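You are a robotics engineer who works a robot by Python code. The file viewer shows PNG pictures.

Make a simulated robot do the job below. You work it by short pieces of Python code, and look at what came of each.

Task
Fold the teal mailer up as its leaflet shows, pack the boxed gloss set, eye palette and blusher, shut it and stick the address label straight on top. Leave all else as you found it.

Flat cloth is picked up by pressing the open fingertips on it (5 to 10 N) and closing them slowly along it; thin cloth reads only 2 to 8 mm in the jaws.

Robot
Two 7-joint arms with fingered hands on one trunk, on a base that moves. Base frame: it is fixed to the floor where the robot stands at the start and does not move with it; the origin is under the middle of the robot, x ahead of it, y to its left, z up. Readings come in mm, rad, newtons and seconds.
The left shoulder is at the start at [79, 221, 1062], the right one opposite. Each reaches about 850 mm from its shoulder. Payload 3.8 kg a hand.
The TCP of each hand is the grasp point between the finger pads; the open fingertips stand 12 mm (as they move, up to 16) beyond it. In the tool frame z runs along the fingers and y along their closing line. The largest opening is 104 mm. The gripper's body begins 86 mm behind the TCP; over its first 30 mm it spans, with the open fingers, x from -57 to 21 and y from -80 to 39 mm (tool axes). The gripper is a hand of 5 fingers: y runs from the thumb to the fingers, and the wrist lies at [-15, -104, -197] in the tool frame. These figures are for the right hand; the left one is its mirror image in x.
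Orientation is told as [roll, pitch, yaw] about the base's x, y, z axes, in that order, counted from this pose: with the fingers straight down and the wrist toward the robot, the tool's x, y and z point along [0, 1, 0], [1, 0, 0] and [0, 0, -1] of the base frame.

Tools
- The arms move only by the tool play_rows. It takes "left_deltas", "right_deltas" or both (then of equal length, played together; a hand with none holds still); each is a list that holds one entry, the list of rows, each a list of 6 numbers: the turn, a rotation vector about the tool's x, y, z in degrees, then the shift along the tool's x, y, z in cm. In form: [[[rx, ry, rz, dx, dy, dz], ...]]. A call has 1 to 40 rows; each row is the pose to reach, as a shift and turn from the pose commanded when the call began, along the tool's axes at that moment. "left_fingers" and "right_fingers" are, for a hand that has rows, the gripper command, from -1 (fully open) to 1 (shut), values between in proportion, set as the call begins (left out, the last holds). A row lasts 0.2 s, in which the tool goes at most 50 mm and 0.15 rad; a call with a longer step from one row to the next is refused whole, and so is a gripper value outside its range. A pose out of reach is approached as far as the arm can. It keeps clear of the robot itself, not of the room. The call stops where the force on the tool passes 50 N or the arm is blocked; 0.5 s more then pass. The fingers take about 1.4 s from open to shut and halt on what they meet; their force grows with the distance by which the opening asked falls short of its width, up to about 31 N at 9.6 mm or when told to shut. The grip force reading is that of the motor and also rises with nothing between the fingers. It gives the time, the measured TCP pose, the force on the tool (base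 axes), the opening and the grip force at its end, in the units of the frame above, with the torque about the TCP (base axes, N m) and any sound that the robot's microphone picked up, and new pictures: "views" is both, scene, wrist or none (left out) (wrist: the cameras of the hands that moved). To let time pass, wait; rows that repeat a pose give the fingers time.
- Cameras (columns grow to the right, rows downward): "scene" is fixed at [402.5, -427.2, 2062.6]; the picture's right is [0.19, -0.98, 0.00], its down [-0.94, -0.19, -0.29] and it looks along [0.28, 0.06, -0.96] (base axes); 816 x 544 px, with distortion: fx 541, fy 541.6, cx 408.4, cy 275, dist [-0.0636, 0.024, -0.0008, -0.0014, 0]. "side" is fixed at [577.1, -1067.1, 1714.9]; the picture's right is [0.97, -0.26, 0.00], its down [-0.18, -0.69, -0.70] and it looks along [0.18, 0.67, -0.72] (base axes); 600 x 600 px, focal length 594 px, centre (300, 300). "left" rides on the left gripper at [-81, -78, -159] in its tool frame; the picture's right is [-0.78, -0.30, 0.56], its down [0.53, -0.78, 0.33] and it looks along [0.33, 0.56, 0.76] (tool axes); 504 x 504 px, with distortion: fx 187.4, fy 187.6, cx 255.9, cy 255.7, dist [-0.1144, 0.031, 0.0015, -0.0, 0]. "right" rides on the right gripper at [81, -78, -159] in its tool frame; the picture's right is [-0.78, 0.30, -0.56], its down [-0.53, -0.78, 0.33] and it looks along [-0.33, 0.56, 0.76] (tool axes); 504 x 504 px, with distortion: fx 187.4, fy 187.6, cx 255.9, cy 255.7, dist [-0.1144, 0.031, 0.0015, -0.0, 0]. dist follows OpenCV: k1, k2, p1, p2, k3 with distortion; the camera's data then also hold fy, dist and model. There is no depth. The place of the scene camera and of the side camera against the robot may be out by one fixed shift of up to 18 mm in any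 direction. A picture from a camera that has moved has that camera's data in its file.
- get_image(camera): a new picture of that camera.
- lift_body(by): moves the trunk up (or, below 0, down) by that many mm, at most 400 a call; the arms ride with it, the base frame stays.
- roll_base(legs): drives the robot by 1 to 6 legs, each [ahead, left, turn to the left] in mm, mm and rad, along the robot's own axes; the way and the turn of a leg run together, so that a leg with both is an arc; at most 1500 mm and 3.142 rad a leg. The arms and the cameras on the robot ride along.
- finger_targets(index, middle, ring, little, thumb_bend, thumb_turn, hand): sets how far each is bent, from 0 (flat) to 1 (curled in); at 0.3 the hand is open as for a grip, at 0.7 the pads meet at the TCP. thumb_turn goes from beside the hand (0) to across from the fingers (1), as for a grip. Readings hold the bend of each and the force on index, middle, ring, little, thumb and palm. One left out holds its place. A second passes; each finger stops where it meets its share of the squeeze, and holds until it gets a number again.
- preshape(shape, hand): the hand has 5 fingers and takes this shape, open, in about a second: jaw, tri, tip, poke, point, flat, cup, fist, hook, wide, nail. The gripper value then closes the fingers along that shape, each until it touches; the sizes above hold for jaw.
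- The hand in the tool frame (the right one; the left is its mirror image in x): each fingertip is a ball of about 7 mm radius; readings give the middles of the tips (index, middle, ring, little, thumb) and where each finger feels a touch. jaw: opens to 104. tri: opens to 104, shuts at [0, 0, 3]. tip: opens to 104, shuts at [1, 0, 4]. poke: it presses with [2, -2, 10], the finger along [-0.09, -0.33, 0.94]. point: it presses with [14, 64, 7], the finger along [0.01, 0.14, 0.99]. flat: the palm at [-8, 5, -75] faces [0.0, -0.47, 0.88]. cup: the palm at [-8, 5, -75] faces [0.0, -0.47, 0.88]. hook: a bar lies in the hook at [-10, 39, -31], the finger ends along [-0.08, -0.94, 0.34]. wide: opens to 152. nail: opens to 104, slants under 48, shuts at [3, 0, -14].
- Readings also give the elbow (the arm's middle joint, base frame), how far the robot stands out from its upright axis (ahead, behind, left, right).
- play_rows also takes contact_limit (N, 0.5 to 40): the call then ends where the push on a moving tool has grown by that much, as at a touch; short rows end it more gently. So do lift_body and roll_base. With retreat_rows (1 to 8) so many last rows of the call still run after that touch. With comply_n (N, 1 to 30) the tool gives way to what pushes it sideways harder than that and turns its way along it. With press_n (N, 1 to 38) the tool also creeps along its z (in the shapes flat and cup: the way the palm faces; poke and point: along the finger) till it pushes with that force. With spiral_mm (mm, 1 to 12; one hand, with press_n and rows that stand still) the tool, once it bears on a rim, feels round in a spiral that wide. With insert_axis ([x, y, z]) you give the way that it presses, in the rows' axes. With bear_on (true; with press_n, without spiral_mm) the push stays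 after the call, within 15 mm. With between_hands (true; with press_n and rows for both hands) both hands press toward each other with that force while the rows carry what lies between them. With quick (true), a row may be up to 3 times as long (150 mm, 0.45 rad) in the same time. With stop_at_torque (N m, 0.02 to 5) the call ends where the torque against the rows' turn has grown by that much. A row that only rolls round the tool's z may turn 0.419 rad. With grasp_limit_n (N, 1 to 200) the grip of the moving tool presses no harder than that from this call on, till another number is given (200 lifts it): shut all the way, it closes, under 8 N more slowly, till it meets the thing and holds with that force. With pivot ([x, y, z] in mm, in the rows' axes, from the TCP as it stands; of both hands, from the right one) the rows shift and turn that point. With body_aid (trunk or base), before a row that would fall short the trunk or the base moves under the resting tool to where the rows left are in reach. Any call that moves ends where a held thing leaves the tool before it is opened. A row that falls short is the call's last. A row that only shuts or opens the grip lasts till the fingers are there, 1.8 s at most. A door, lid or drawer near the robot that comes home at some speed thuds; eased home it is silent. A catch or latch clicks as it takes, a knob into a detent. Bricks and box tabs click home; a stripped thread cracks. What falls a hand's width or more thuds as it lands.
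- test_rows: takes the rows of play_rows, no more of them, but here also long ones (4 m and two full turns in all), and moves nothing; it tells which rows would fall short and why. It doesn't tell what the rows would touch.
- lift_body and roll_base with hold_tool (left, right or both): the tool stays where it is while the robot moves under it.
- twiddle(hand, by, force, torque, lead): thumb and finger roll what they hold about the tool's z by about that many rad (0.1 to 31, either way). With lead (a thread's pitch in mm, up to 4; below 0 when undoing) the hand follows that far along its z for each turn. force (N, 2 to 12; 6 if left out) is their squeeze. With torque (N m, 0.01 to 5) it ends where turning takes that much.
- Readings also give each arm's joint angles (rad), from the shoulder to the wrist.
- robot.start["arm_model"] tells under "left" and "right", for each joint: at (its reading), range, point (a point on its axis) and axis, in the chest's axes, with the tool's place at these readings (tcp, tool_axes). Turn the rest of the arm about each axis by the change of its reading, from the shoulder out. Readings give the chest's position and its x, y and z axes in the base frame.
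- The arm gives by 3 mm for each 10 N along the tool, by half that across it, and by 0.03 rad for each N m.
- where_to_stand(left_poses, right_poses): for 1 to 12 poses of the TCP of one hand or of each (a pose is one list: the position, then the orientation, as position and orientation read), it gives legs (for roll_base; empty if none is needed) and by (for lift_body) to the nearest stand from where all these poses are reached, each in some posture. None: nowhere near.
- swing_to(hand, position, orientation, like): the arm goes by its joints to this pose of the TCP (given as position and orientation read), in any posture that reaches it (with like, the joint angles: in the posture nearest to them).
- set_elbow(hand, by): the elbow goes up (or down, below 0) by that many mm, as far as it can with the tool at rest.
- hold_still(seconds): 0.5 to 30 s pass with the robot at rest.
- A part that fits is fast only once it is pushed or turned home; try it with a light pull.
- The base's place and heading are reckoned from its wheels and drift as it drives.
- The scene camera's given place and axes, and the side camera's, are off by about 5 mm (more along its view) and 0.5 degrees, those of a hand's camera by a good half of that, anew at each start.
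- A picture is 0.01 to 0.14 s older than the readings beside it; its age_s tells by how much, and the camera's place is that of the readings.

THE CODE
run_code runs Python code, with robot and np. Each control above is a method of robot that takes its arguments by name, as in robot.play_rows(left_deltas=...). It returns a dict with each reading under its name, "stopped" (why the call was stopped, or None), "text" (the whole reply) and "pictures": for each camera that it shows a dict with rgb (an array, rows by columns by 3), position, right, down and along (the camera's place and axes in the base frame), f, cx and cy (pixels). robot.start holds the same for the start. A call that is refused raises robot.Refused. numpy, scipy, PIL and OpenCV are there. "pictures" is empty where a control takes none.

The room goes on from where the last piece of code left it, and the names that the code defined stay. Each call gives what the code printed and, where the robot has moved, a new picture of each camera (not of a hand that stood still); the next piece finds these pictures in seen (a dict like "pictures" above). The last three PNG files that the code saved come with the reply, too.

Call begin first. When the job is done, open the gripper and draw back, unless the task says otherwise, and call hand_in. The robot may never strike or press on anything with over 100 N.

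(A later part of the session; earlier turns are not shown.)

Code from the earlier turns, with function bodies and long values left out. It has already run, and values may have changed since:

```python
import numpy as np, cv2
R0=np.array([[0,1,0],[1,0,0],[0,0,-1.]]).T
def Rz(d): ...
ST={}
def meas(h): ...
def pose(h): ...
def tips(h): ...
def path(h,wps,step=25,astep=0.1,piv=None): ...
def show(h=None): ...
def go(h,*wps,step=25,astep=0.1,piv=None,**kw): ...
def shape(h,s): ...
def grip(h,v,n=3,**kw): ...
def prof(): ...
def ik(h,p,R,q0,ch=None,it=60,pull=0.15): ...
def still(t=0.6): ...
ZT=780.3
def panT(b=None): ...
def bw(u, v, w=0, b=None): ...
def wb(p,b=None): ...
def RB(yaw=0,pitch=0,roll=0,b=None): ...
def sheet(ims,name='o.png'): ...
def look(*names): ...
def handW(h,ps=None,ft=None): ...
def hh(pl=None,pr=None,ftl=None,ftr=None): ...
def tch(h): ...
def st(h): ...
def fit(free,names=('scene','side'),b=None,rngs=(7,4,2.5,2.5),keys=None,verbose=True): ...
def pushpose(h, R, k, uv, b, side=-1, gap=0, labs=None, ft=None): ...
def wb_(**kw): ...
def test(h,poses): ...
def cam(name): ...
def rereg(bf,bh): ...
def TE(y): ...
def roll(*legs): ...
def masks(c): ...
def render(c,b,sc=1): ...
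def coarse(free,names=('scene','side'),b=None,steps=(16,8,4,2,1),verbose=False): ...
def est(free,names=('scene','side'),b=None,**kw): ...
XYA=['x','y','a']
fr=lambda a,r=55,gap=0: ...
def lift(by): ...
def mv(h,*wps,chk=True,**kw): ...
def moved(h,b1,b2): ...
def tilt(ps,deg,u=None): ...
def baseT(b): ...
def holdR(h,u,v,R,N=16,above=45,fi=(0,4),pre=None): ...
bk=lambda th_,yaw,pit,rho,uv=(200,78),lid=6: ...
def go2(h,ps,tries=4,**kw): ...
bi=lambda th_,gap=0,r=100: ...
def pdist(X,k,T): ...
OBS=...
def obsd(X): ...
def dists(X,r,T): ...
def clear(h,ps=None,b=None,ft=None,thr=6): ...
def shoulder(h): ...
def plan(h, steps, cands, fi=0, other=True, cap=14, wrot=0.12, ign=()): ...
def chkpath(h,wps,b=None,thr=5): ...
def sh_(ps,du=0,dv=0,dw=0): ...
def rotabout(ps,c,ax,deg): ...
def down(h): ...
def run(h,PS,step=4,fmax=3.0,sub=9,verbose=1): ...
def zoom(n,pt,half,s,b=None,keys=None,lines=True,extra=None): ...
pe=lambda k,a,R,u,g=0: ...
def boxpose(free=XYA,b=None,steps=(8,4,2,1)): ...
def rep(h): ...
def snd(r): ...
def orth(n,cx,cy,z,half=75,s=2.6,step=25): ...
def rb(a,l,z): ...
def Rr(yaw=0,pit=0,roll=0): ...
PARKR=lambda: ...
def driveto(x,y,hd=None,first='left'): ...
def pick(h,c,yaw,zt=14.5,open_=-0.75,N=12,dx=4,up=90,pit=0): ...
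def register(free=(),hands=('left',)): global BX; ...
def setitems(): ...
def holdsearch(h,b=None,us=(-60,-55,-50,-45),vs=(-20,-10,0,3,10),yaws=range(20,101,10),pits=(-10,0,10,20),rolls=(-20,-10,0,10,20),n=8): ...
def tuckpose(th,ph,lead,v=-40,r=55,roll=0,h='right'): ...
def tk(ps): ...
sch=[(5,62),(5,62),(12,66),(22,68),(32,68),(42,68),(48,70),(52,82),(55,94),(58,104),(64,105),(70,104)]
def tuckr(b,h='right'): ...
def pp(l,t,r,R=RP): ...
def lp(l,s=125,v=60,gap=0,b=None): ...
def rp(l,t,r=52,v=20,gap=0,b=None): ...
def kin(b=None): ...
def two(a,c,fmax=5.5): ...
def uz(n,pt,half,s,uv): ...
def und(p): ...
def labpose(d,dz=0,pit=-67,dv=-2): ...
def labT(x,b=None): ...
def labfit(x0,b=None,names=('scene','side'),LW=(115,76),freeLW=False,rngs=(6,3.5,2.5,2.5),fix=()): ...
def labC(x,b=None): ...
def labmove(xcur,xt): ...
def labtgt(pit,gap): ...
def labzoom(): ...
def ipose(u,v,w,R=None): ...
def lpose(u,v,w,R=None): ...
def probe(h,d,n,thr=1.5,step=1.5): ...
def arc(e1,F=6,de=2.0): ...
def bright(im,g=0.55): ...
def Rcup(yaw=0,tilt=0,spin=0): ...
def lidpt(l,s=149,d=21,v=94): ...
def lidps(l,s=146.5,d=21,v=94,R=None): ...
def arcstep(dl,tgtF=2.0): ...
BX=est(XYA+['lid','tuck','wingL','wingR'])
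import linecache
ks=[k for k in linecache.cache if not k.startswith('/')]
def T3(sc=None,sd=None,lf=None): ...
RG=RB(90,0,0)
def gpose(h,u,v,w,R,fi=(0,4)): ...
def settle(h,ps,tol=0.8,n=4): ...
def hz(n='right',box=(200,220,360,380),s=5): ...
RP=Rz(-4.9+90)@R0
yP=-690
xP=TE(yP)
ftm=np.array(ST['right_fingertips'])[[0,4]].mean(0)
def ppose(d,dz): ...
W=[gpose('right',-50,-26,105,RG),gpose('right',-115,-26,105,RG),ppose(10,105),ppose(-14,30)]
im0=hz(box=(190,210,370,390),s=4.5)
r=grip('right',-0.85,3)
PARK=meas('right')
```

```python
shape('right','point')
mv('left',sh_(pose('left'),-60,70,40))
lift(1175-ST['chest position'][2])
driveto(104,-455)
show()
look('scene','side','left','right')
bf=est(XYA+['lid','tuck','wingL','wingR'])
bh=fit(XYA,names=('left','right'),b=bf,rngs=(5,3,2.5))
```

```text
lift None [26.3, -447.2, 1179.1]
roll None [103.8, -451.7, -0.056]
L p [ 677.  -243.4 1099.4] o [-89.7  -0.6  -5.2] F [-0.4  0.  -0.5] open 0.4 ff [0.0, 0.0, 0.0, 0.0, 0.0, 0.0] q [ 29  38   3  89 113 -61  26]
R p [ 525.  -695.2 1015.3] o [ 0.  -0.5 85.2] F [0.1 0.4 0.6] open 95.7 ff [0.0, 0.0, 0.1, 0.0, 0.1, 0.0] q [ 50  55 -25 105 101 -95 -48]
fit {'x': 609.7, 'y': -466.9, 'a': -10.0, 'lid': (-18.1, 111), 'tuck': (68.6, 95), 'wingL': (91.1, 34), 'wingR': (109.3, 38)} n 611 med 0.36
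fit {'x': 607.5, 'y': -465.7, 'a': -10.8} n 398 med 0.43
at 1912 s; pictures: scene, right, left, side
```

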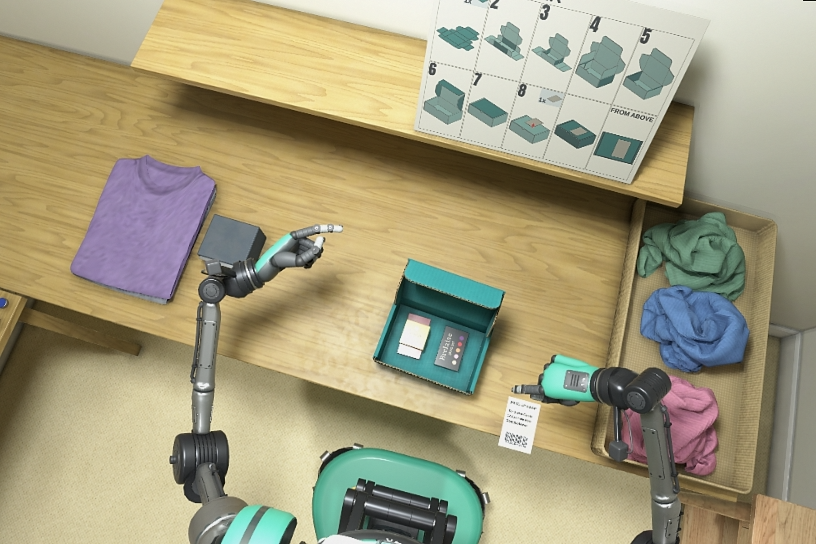

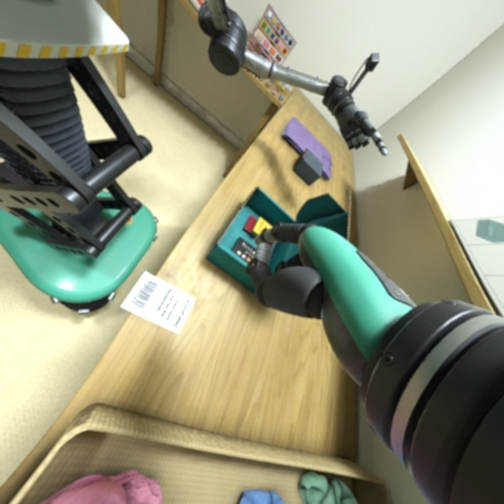

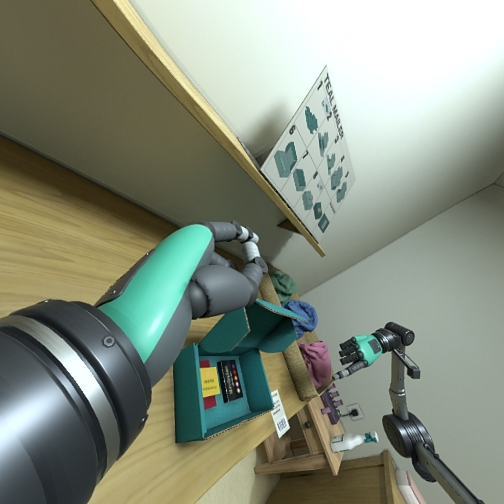

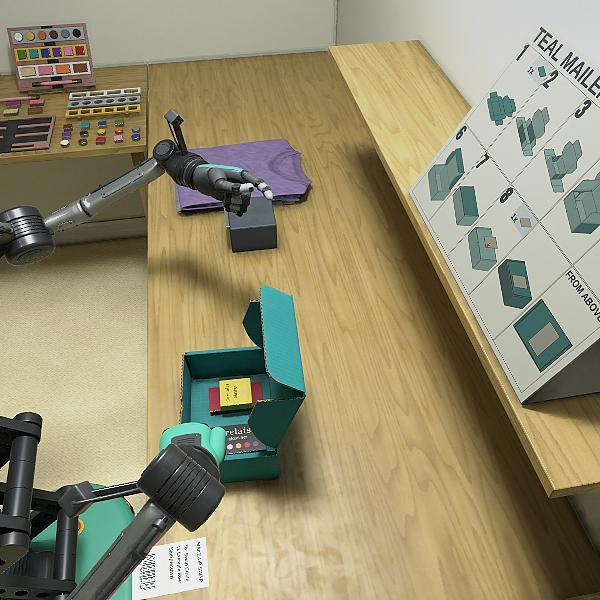

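```python
BX.update(x=609.0,y=-466.5,a=-10.1,lid=-18.1,tuck=68.6,wingL=91.5,wingR=93)
OBS['label']=(np.array([TE(-690)+36,-692,ZT+1]),[59,39,1])
ftl=np.array(ST['left_fingertips'][0]); print(ftl,ST['right_fingertips'][0])
shl=shoulder('left')
def lside(l,R,v=50,below=16,gap=0):
    # index just behind the lid, tip `below` mm under the crease along the lid
    b=wb_(lid=l); T=panT(b); s=152.2-below
    p=T['lid'][:3,:3]@np.array([152.8+s,v,-30.])+T['lid'][:3,3]; n=T['lid'][:3,2]
    ps=(p-R@ftl,R)
    for i in range(6):
        X,r,lab=handW('left',ps); m=np.isin(lab,['t0','f0'])
        d=min((pdist(X[m],'lid',T)-r[m]).min(),(pdist(X[m],'tuck',T)-r[m]).min()); ps=(ps[0]+n*(d-gap),R)
    return ps
for yw,pt,rl in [(-92,0,-8),(-80,-15,0),(-70,-20,0),(-60,-20,5),(-92,-20,0),(-75,-30,0)]:
    R=RB(yw,pt,rl); out=[]
    for l in (-18,0,20,36):
        ps=lside(l,R); c={k:d for k,d in clear('left',ps,wb_(lid=l),thr=8).items() if k[-2:] not in('t0','f0')}
        out.append((round(np.linalg.norm(ps[0]+R@[15,-104,-197]-shl)),c))
    print((yw,pt,rl),out)
RH=RB(80,-20)
wR=[ipose(15,-165,130,RH),ipose(15,-116,100,RH),ipose(15,-116,89,RH)]
print(chkpath('right',wR)); print(test('right',path('right',wR,60,0.25)).split('\n')[0])
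print([clear('right',ipose(15,-116,83,RH),wb_(lid=l),thr=5) for l in (0,20,36)])
```

```text
[-14.2  62.1  -0.1] [14.0, 62.2, 0.1]
(-92, 0, -8) [(680, {'lid:t4': 2, 'lid:th': 4, 'tuck:t4': 2, 'tuck:th': 4}), (636, {'lid:t4': 6, 'tuck:t4': 6}), (589, {}), (556, {})]
(-80, -15, 0) [(623, {'lid:t4': -8, 'lid:th': -8, 'tuck:t4': -6, 'tuck:th': -8, 'wingL:th': -2}), (576, {'lid:t4': -7, 'lid:th': -6, 'tuck:t4': -8, 'tuck:th': -8, 'wingL:th': 3}), (530, {'lid:t4': -2, 'lid:th': -3, 'tuck:t4': -2, 'tuck:th': -3, 'wingL:th': 6}), (498, {'lid:t4': 3, 'lid:th': 2, 'tuck:t4': 3, 'tuck:th': 2})]
(-70, -20, 0) [(588, {'lid:t4': -6, 'lid:th': -3, 'lid:f1': 6, 'tuck:t4': 0, 'tuck:th': 0, 'tuck:f1': 7, 'wingL:th': -8}), (540, {'lid:f1': 6, 'lid:t4': -3, 'lid:th': 0, 'tuck:t4': -5, 'tuck:th': -6, 'tuck:f1': 7, 'wingL:th': 1}), (494, {'lid:t4': -5, 'lid:th': -3, 'tuck:t4': -7, 'tuck:th': -7, 'wingL:th': 6}), (463, {'lid:t4': -2, 'lid:th': -2, 'tuck:t4': -2, 'tuck:th': -2})]
(-60, -20, 5) [(536, {'lid:t4': -2, 'lid:th': 3, 'lid:f1': -5, 'tuck:t4': 3, 'tuck:th': 5, 'tuck:f1': -2, 'wingL:th': -6, 'wingL:f1': 1}), (488, {'lid:f1': -2, 'lid:t4': 2, 'lid:th': 6, 'tuck:t4': -3, 'tuck:th': -3, 'tuck:f1': 0, 'wingL:th': 5, 'wingL:f1': 4}), (438, {'lid:f1': 1, 'lid:t4': 2, 'lid:th': 7, 'tuck:t4': -7, 'tuck:th': -8, 'tuck:f1': 3, 'wingL:f1': 7}), (408, {'lid:f1': 6, 'lid:t4': 1, 'lid:th': 5, 'tuck:t4': -1, 'tuck:th': 0, 'tuck:f1': 7})]
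(-92, -20, 0) [(669, {'lid:t4': -2, 'lid:th': -3, 'tuck:t4': -1, 'tuck:th': -3, 'wingL:th': -1}), (622, {'lid:t4': -2, 'lid:th': -4, 'tuck:t4': -2, 'tuck:th': -4, 'wingL:th': 0}), (577, {'lid:t4': 3, 'lid:th': 2, 'tuck:t4': 3, 'tuck:th': 2, 'wingL:th': 4}), (546, {'lid:t4': 6, 'lid:th': 6, 'tuck:t4': 7, 'tuck:th': 6, 'wingL:th': 7})]
(-75, -30, 0) [(612, {'lid:t4': -8, 'lid:th': -9, 'tuck:t4': 5, 'tuck:th': 5, 'wingL:t4': 8, 'wingL:th': -6}), (566, {'lid:t4': -6, 'lid:th': -4, 'tuck:t4': 1, 'tuck:th': 1, 'wingL:t4': 8, 'wingL:th': -6}), (519, {'lid:t4': -7, 'lid:th': -5, 'tuck:t4': -4, 'tuck:th': -4, 'wingL:th': -3}), (491, {'lid:t4': -7, 'lid:th': -9, 'tuck:t4': -6, 'tuck:th': -9, 'wingL:th': -1})]
{'spR:t0': 5}
every row is in reach
[{'outR:t0': -1, 'spR:t0': -1, 'inR:t0': 0}, {'outR:t0': -1, 'spR:t0': -1, 'inR:t0': 0}, {'outR:t0': -1, 'spR:t0': -1, 'inR:t0': 0, 'wingR:t0': 5}]
at 1912 s; pictures: scene, side
```

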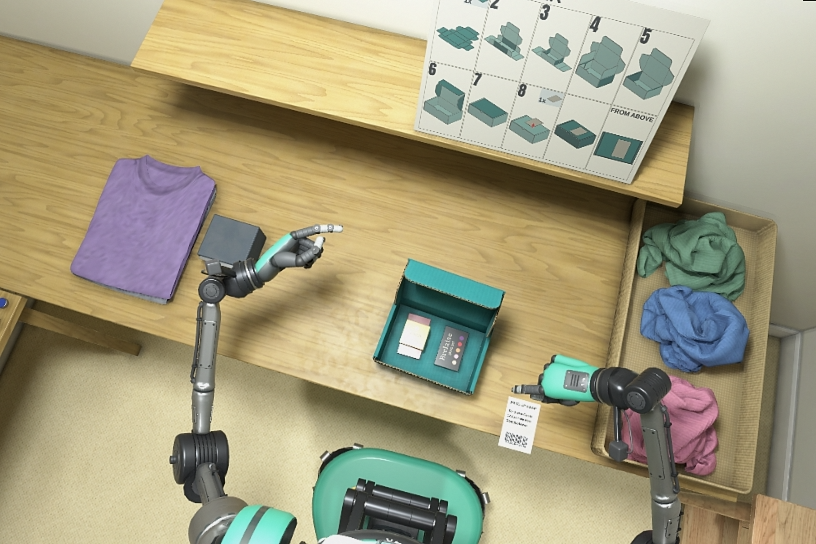

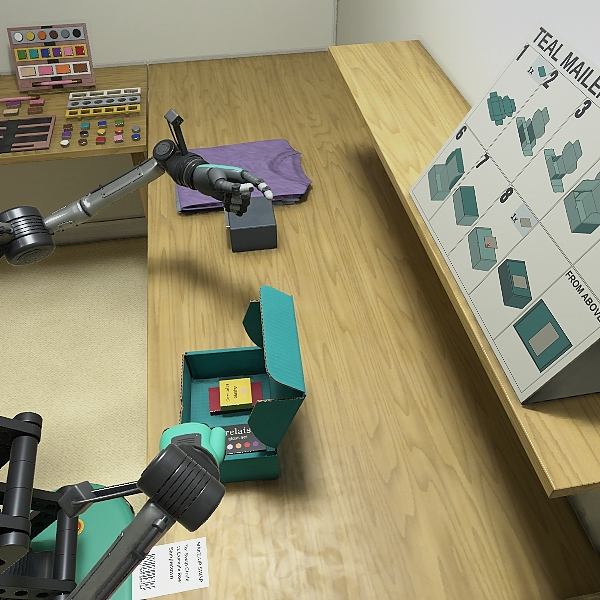

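```python
print(sch)
VP=20
sch2=[(-18,68.6),(-18,68.6),(-10,71),(0,75),(10,79),(18,82),(24,84)]
steps=[(wb_(lid=l,tuck=t),'tuck',(305+48,VP),-1,12 if i==0 else 0) for i,(l,t) in enumerate(sch2)]
cands=[(y,p,r) for y in (20,30,40,50) for p in(-5,-15,-25,-35) for r in(-20,-10,0)]
PS=plan('right',steps,cands,ign=('base',),other=False,cap=18)
RL=RB(-86,0,-8); RR_=RB(30,-15,-15)
qL=np.radians([40,50,-20,70,110,-70,-40]); qR=ST['right_joint angles']
for l,t,r_ in [(24,84,50),(28,86,52),(34,102,52),(46,101.5,52),(58,104.5,50),(68,103,43)]:
    bb=wb_(lid=l,tuck=t); a,c=lp(l),rp(l,t,r=r_,v=20); qL,e1,m1=ik('left',*a,qL); qR,e2,m2=ik('right',*c,qR)
    print(l,t,clear('left',a,bb,thr=6),clear('right',c,bb,thr=6),hh(pl=a,pr=c)[0],round(e1),round(m1),round(e2),round(m2),np.round(np.degrees(qL)),np.round(np.degrees(qR)))
```

```text
[(5, 62), (5, 62), (12, 66), (22, 68), (32, 68), (42, 68), (48, 70), (52, 82), (55, 94), (58, 104), (64, 105), (70, 104)]
69 (20, -5, 0) {} hh 206 ik 0 28
69 (20, -5, 0) {} hh 208 ik 0 34
71 (20, -5, 0) {} hh 211 ik 0 34
75 (20, -5, 0) {} hh 220 ik 0 27
79 (20, -5, 0) {} hh 233 ik 0 22
82 (20, -5, 0) {} hh 246 ik 0 18
84 (20, -5, 0) {} hh 256 ik 0 15
24 84 {'lid:t0': 0, 'lid:f0': 6} {'tuck:t0': 0} 66 0 26 0 11 [ 84.  31. -68.  59. 109. -89. -63.] [ 63.  28. -71. 133.  13. -99.  54.]
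28 86 {'lid:t0': 0} {'tuck:t0': 0} 67 0 28 0 10 [ 84.  33. -70.  62. 111. -87. -62.] [ 79.  31. -87. 134.  21. -96.  69.]
34 102 {'lid:t0': 0} {'tuck:t0': 0} 62 0 29 0 11 [ 83.  35. -70.  67. 112. -86. -61.] [ 82.  31. -95. 133.  19. -93.  75.]
46 101.5 {'lid:t0': 0} {'tuck:t0': 0} 62 0 32 0 11 [ 80.  40. -70.  74. 111. -83. -59.] [ 74.  31. -95. 133.  11. -95.  74.]
58 104.5 {'lid:t0': 0} {'tuck:t0': 0} 58 0 34 0 12 [ 76.  43. -69.  79. 110. -81. -58.] [ 56.  31. -87. 132.  -1. -94.  64.]
68 103 {'lid:t0': 0} {'front:t0': 5, 'tuck:t0': 0, 'tuck:f0': 6} 54 0 35 0 14 [ 73.  44. -68.  82. 108. -80. -58.] [ 36.  28. -74. 130. -14. -90.  50.]
at 1912 s; pictures: none, as the robot has not moved
```

```python
RR_=RB(32,-12,-12)
P1_=[rp(-18,68.6,r=48,v=20,gap=12)]+[rp(l,t,r=48,v=20) for l,t in sch2[1:]]
W=[(bw(-40,-120,300),RR_),sh_(P1_[0],-5,0,25),P1_[0]]
print(chkpath('right',W,thr=15)); print(test('right',path('right',W+P1_,70,0.25)).split('\n')[0])
print([clear('right',p_,wb_(lid=l,tuck=t),thr=6) for p_,(l,t) in zip(P1_,sch2)])
mv('right',*W); show('right')
ok=run('right',P1_[1:5],fmax=4.0)
look('scene','side','left')
b=est(XYA+['lid','tuck'],b=wb_(lid=10,tuck=79))
print(tuckr(b))
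sheet([zoom('scene',bw(0,0,120),100,3.5,b,lines=False),zoom('side',bw(0,0,120),120,3,b,lines=False)],'a.png'); st('right')
```

```text
{'tuck:t0': 12, 'tuck:t4': 12}
every row is in reach
[{}, {'tuck:t0': 0, 'tuck:f0': 5}, {'tuck:t0': 0}, {'tuck:t0': 0}, {'tuck:t0': 0}, {'tuck:t0': 0}, {'tuck:t0': 0}]
R p [ 657.1 -499.4 1037.2] o [-12.1 -11.7  22. ] F [-0.5 -1.  -0.5] open 95.7 ff [0.0, 0.0, 0.0, 0.1, 0.1, 0.0] q [ 68  24 -54 108  29 -87  32]
  [ 88.  18. 259.] {} 
  [ 63.  20. 255.] {} 
  [ 32.  20. 247.] {0: (0.6, [30, 20, 241])} 
  [ -0.  21. 233.] {0: (0.9, [-2, 20, 228])} 
fit {'x': 605.9, 'y': -466.4, 'a': -9.3, 'lid': (1.6, 95), 'tuck': (80.4, 70)} n 579 med 0.24
[67.  21.   1.8]
R tips [[-0.5, 20.5, 233.4], [-36.5, 9.7, 252.2]] F [ 0.6 -0.9  1.6] ff [0.9, 0.0, 0.0, 0.1, 0.0, 0.0] touch {0: array([ -1.7,  19.9, 227.6])}
at 1929 s; pictures: scene, right, side, a.png
```

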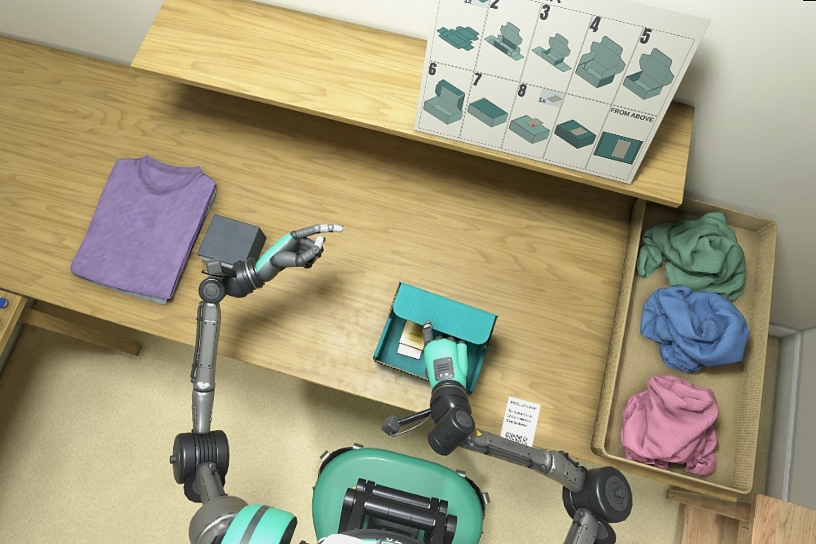

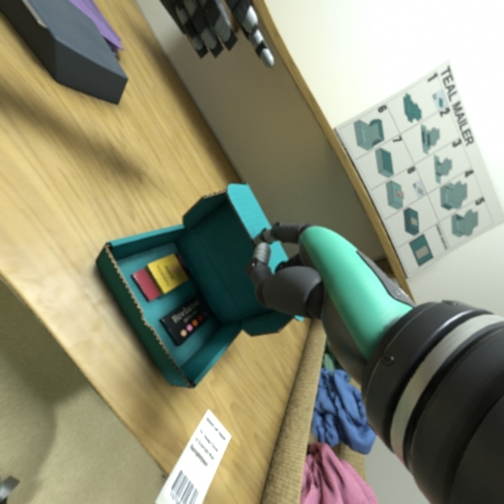

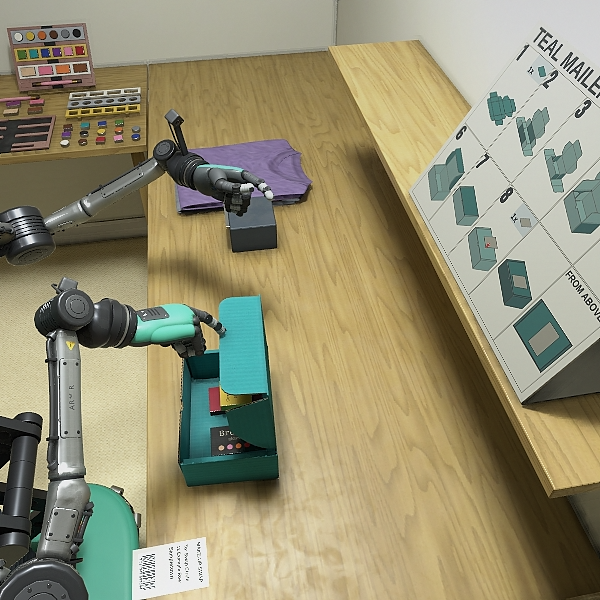

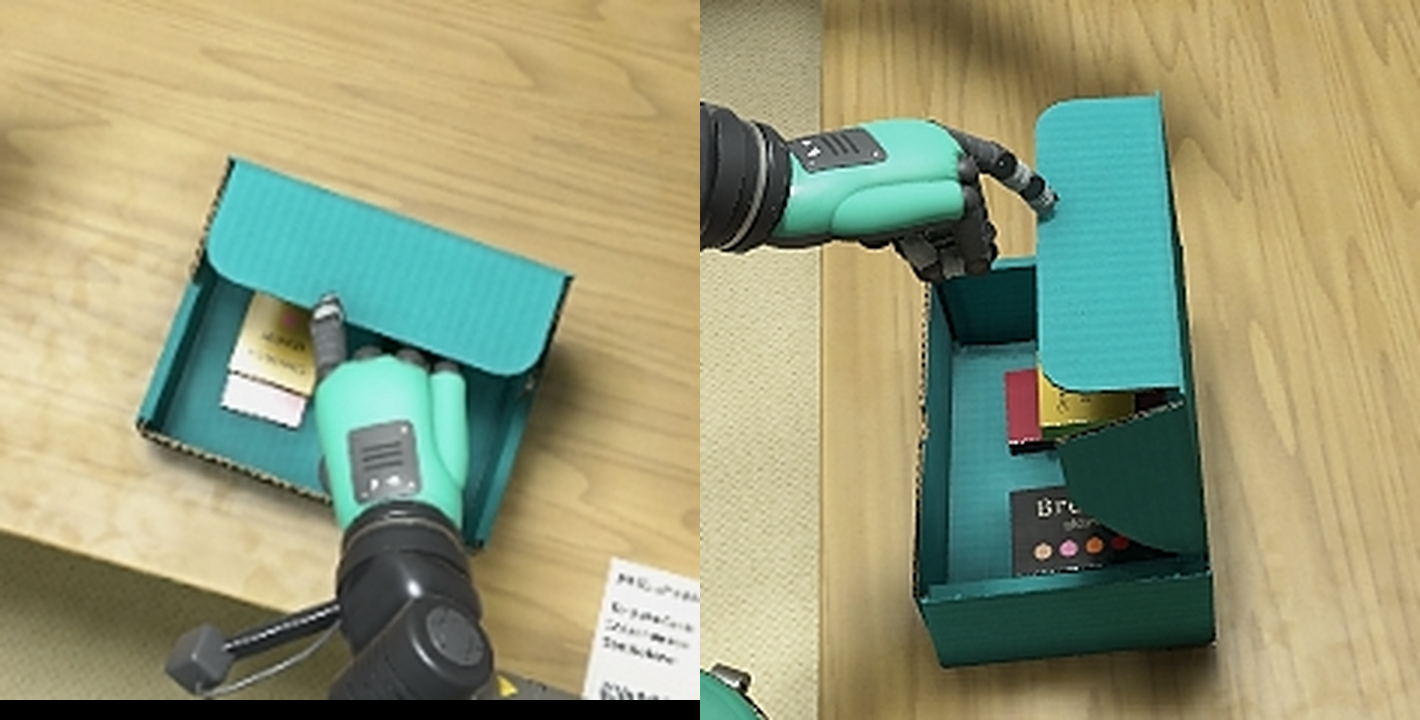

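```python
BX.update(x=606.5,y=-466.4,a=-9.5,lid=1.6,tuck=85)
shl=shoulder('left'); res=[]
for yw in (-100,-90,-80,-70,-60,-50):
  for pt in (10,0,-10,-20,-35):
    for rl in (-15,0,15,30):
      R=RB(yw,pt,rl)
      for v in (60,85):
        for below in (10,18):
            ps=lside(2,R,v,below); wd=np.linalg.norm(ps[0]+R@[15,-104,-197]-shl)
            if wd>585: continue
            c={k:d for k,d in clear('left',ps,BX,thr=12).items() if k[-2:] not in('t0','f0')}
            res.append((min([12]+list(c.values())),round(wd),yw,pt,rl,v,below,hh(pl=ps)[0]))
for x in sorted(res,reverse=True)[:14]: print(x)
print()
for x in sorted([r for r in res if r[6]==18],reverse=True)[:8]: print(x)
```

```text
(12, 583, -100, -35, 30, 85, 18, 94)
(12, 577, -100, 0, 15, 85, 10, 84)
(12, 577, -100, -35, 30, 85, 10, 90)
(12, 571, -80, 10, 0, 85, 10, 84)
(12, 569, -60, 10, -15, 85, 10, 85)
(12, 569, -80, 10, 0, 60, 10, 70)
(12, 567, -100, 10, 15, 85, 10, 81)
(12, 566, -60, 10, -15, 60, 10, 72)
(12, 565, -100, 10, 15, 60, 10, 66)
(12, 560, -100, -20, 30, 85, 18, 91)
(12, 548, -70, 10, 0, 85, 10, 84)
(12, 546, -70, 10, 0, 60, 10, 70)
(12, 545, -90, 10, 15, 85, 10, 80)
(12, 543, -50, 10, -15, 85, 10, 85)

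(12, 583, -100, -35, 30, 85, 18, 94)
(12, 560, -100, -20, 30, 85, 18, 91)
(11, 582, -90, -35, 15, 85, 18, 91)
(10, 565, -90, -20, 15, 85, 18, 90)
(10, 548, -100, -10, 30, 85, 18, 88)
(10, 543, -90, -35, 30, 85, 18, 96)
(9, 574, -80, -20, 0, 85, 18, 88)
(9, 554, -60, -35, -15, 85, 18, 88)
at 1929 s; pictures: none, as the robot has not moved
```

```python
RLb=RB(-80,8,0)
pre=lside(2,RLb,65,14,gap=9)
W=[lpose(40,170,290,RLb),sh_(pre,-8,15,50),sh_(pre,0,0,25),pre]
print(chkpath('left',W,thr=9)); print(test('left',path('left',W,60,0.25)).split('\n')[0])
print([round(np.linalg.norm(w[0]+w[1]@[15,-104,-197]-shl)) for w in W],np.round(wb(pre[0]+RLb@ftl)))
```

```text
{'lid:t0': 8, 'tuck:t0': 9, 'lid:f0': 8, 'tuck:f0': 9}
every row is in reach
[561, 577, 580, 577] [ 87.  65. 214.]
at 1929 s; pictures: scene, side
```

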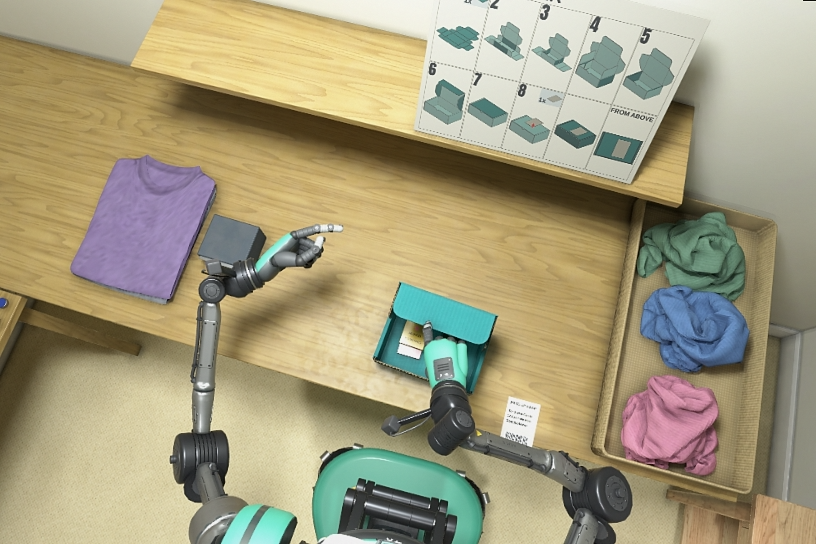

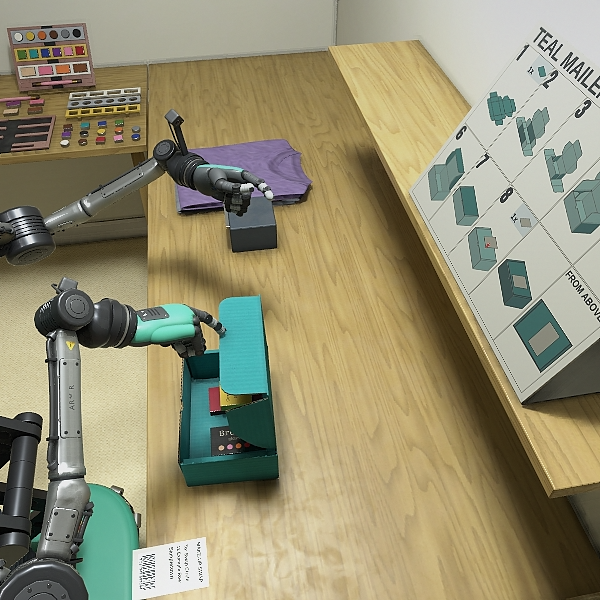

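```python
mv('left',*W[:2]); show('left'); st('right')
run('left',W[2:]+[lside(2,RLb,65,14),lside(5,RLb,65,14)],fmax=2.5); print(kin()); st('right')
look('scene','side','left')
b=est(XYA+['lid','tuck'],b=wb_(lid=5,tuck=83)); print(kin(b),tuckr(b))
sheet([zoom('scene',bw(0,0,150),100,3.5,b,lines=False),zoom('side',bw(0,0,150),120,3,b,lines=False)],'a.png')
```

```text
L p [ 711.7 -338.  1053.7] o [ -0.2   8.1 -89.6] F [ 0.1  0.3 -0.6] open 0.4 ff [0.0, 0.1, 0.0, 0.1, 0.1, 0.1] q [  84   22  -44   55   81 -102  -57]
R tips [[1.4, 19.8, 234.8], [-34.1, 10.6, 252.2]] F [ 0.6  0.8 -0.2] ff [0.6, 0.0, 0.0, 0.0, 0.1, 0.0] touch {0: array([  1.3,  21.1, 227.5])}
  [ 87.  63. 239.] {} 
  [ 87.  66. 214.] {} 
  [ 78.  66. 214.] {} 
  [ 73.  65. 213.] {0: (0.5, [66, 64, 213])} 
{'phi': np.float64(4.8), 's': 138, 'th': np.float64(86.0), 'r': 62, 'tip': [-7.0, 226.0]}
R tips [[1.6, 20.7, 233.9], [-34.0, 10.4, 252.1]] F [ 0.1 -0.6  0.1] ff [0.1, 0.1, 0.1, 0.0, 0.0, 0.0] touch {0: array([  1. ,  20.6, 227.4])}
fit {'x': 606.7, 'y': -466.6, 'a': -9.6, 'lid': (3.6, 77), 'tuck': (81.0, 52)} n 563 med 0.22
{'phi': np.float64(4.8), 's': 138, 'th': np.float64(86.0), 'r': 62, 'tip': [-7.0, 226.0]} [63.2 20.9 -2.4]
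at 1943 s; pictures: scene, left, side, a.png
```

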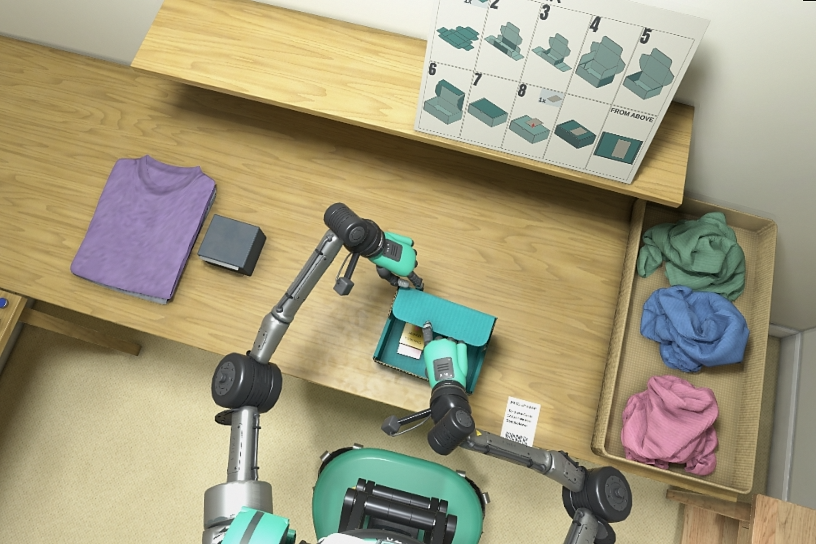

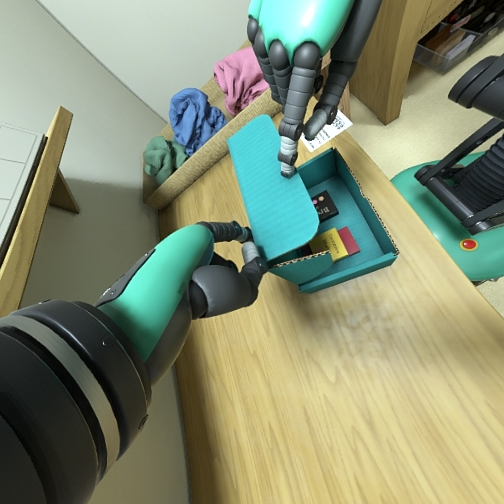

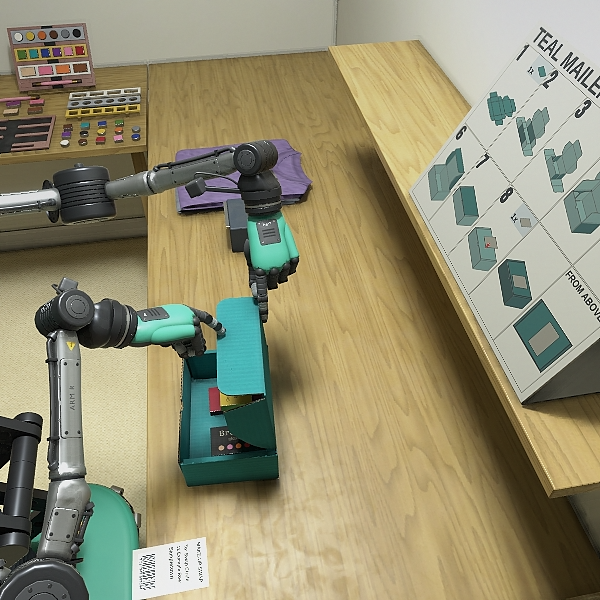

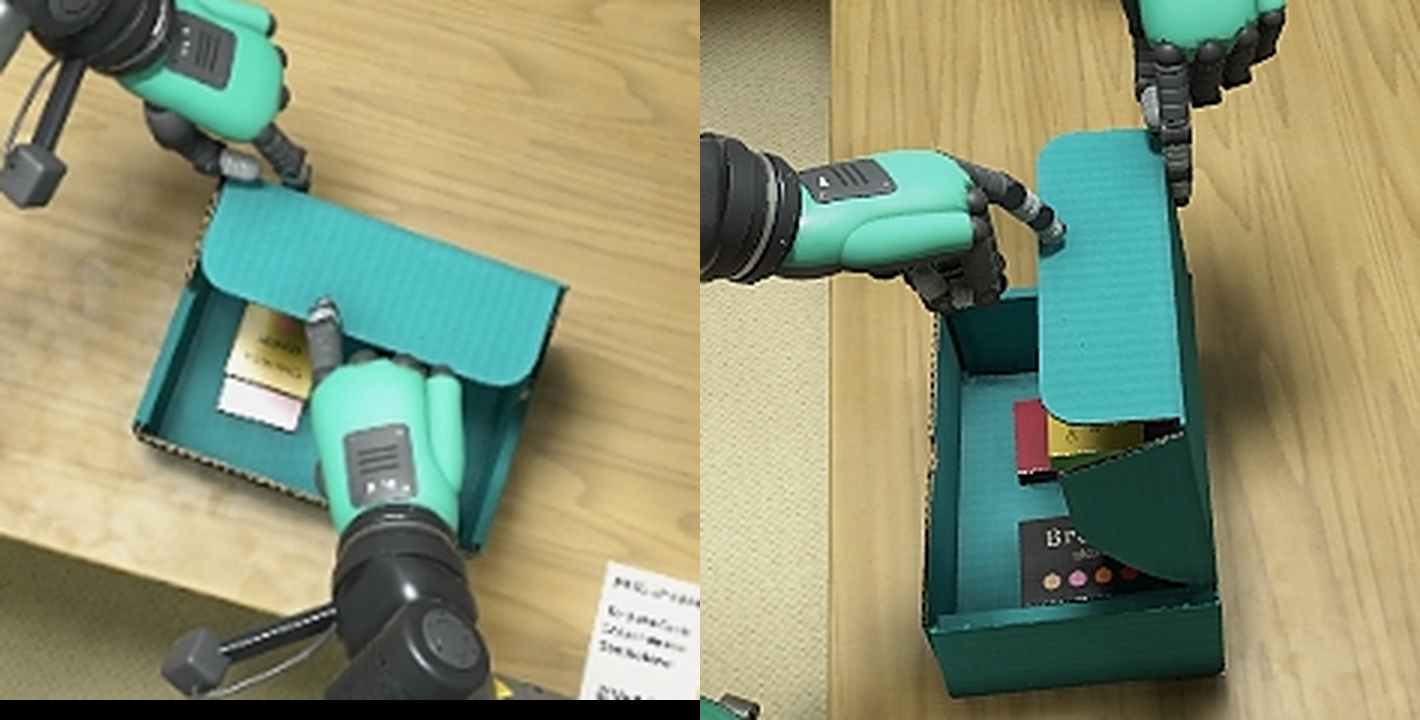

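```python
RL=RB(-84,3,-5)
seq=[(lside(10,RLb,65,14),rp(10,92,r=56,v=20)),(lside(16,RLb,63,17),rp(16,95,r=53,v=20)),(lp(23,s=131,v=62),rp(23,97,r=52,v=20))]
print([clear('left',a,wb_(lid=l,tuck=95),thr=5) for (a,c),l in zip(seq,(10,16,23))],[hh(pl=a,pr=c)[0] for a,c in seq])
for a,c in seq:
    if not two(a,c,fmax=4.5): break
look('scene','side','left','right')
b=est(XYA+['lid','tuck'],b=wb_(lid=23,tuck=97)); print(kin(b))
sheet([zoom('side',bw(0,0,120),120,3,b,lines=False),zoom('left',bw(0,60,120),70,5.1,b,lines=False)],'a.png'); show()
```

```text
[{'lid:t0': 0, 'lid:f0': 2, 'tuck:f0': 2}, {'lid:t0': 0, 'lid:f0': 3, 'tuck:f0': 5}, {'lid:t0': 0, 'lid:f0': 5}] [66, 64, 63]
{'phi': 11.6, 's': 138.0, 'th': 90.9, 'r': 55.0, 'tip': [-23.0, 209.0]} L 0.4 0.0 R 0.7 0.0  
{'phi': 17.2, 's': 135.0, 'th': 92.9, 'r': 55.0, 'tip': [-35.0, 196.0]} L 0.6 0.1 R 1.4 0.1  
{'phi': 23.9, 's': 131.0, 'th': 95.1, 'r': 53.0, 'tip': [-47.0, 180.0]} L 0.4 0.0 R 1.7 0.0  
fit {'x': 606.9, 'y': -466.8, 'a': -9.8, 'lid': (22.2, 73), 'tuck': (90.8, 15)} n 532 med 0.27
{'phi': np.float64(23.9), 's': 131, 'th': np.float64(95.1), 'r': 53, 'tip': [-47.0, 180.0]}
L p [ 665.1 -348.   980.9] o [ -4.8   3.  -93.3] F [0.6 0.4 1.1] open 0.2 ff [0.4, 0.0, 0.0, 0.1, 0.0, 0.1] q [ 71  28 -42  69  87 -98 -55]
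R p [ 522.6 -475.3  967.4] o [-11.7 -11.9  21.8] F [-0.6  0.1  1.5] open 0.1 ff [1.7, 0.1, 0.0, 0.1, 0.0, 0.1] q [ 56  29 -64 133  16 -97  48]
at 1949 s; pictures: scene, right, left, side, a.png
```

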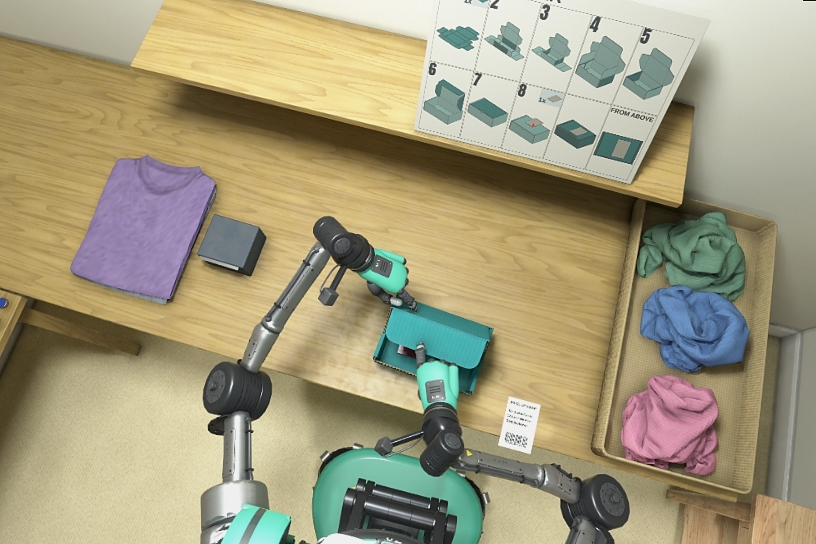

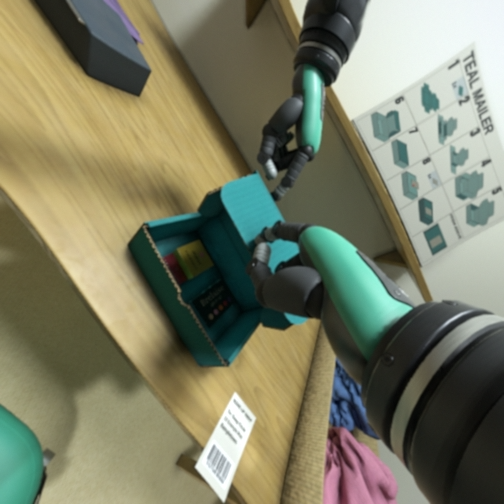

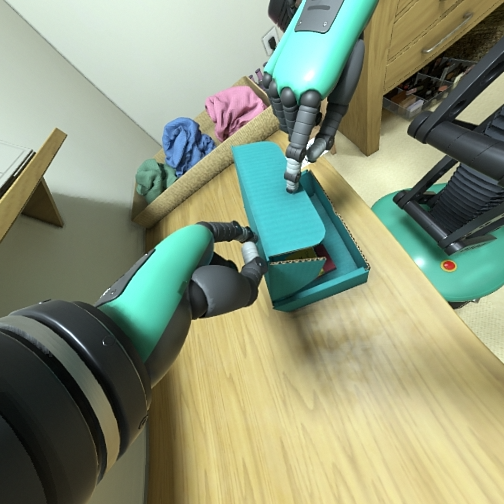

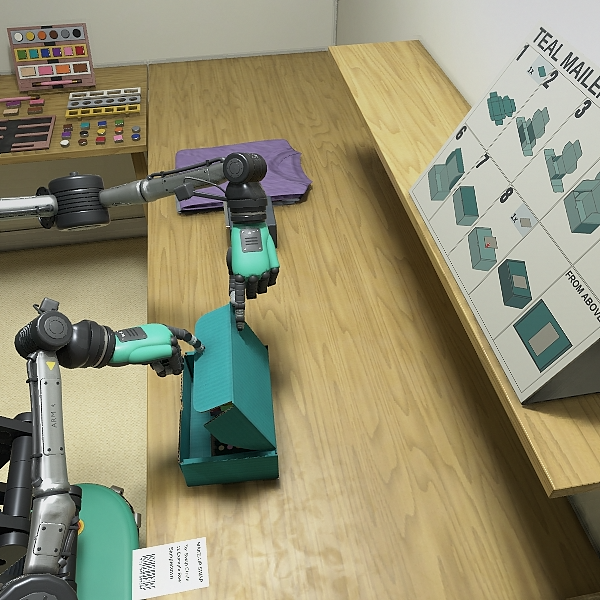

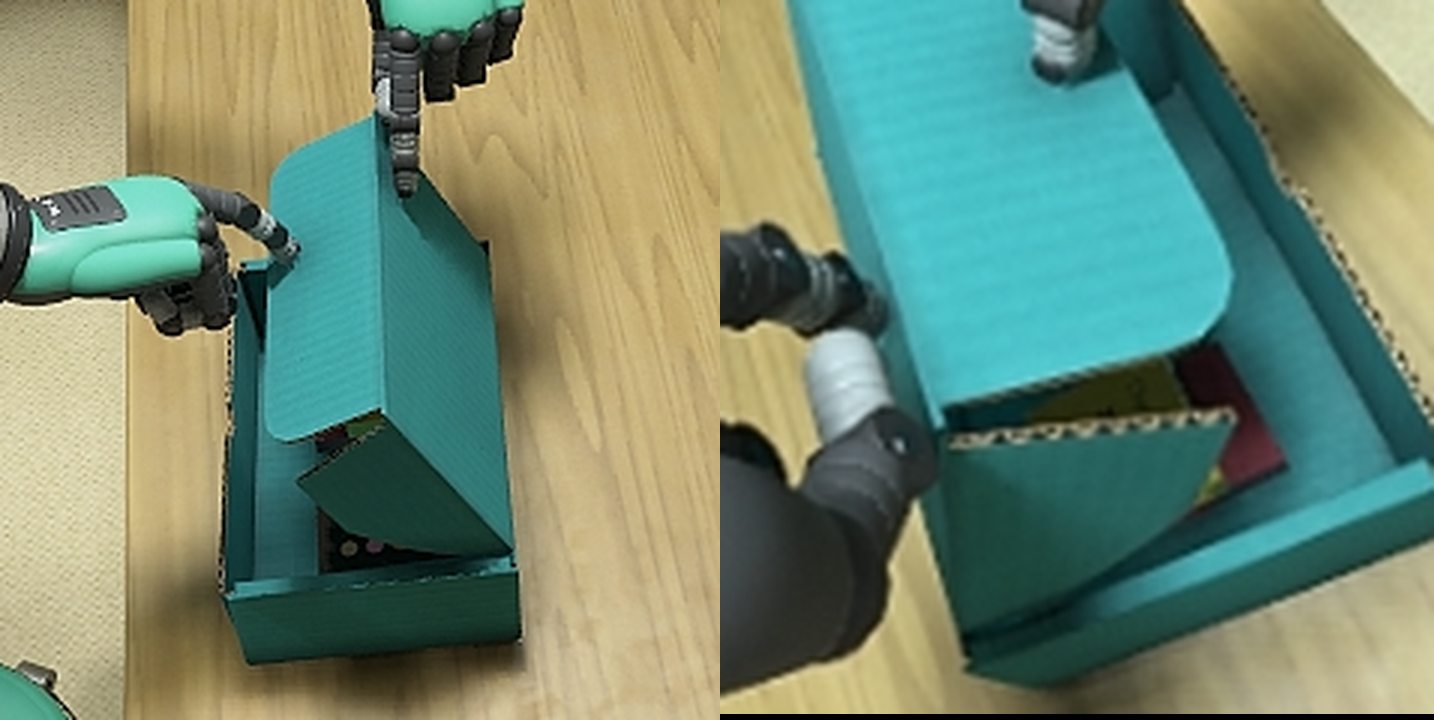

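```python
BX.update(x=606.9,y=-466.8,a=-9.8)
RL=RB(-87,0,-8); RR_=RB(30,-15,-15)
for l,t in [(28,99),(34,101),(40,101.5),(46,101.5),(52,101.5)]:
    if not two(lp(l),rp(l,t,v=22),fmax=5): break
look('scene','side','left','right')
b=est(XYA+['lid','tuck'],b=wb_(lid=52,tuck=102))
print(kin(b))
sheet([zoom('side',bw(0,0,120),120,3,b,lines=False),zoom('left',bw(-30,40,120),80,4.5,b,lines=False)],'a.png')
```

```text
{'phi': 28.6, 's': 126.0, 'th': 99.6, 'r': 54.0, 'tip': [-52.0, 165.0]} L 0.1 0.0 R 2.2 0.1  
{'phi': 35.6, 's': 124.0, 'th': 102.1, 'r': 52.0, 'tip': [-60.0, 146.0]} L 1.2 0.0 R 2.3 0.1  
{'phi': 40.2, 's': 126.0, 'th': 102.8, 'r': 53.0, 'tip': [-65.0, 134.0]} L 1.2 0.0 R 1.8 0.0  
{'phi': 46.3, 's': 126.0, 'th': 102.6, 'r': 56.0, 'tip': [-70.0, 119.0]} L 0.5 0.1 R 2.2 0.0  
{'phi': 52.7, 's': 127.0, 'th': 101.3, 'r': 54.0, 'tip': [-76.0, 103.0]} L 1.0 0.0 R 1.8 0.0  
fit {'x': 606.9, 'y': -466.5, 'a': -9.6, 'lid': (49.9, 85), 'tuck': (99.9, 36)} n 539 med 0.2
{'phi': np.float64(52.7), 's': 127, 'th': np.float64(101.3), 'r': 54, 'tip': [-76.0, 103.0]}
at 1959 s; pictures: scene, right, left, side, a.png
```

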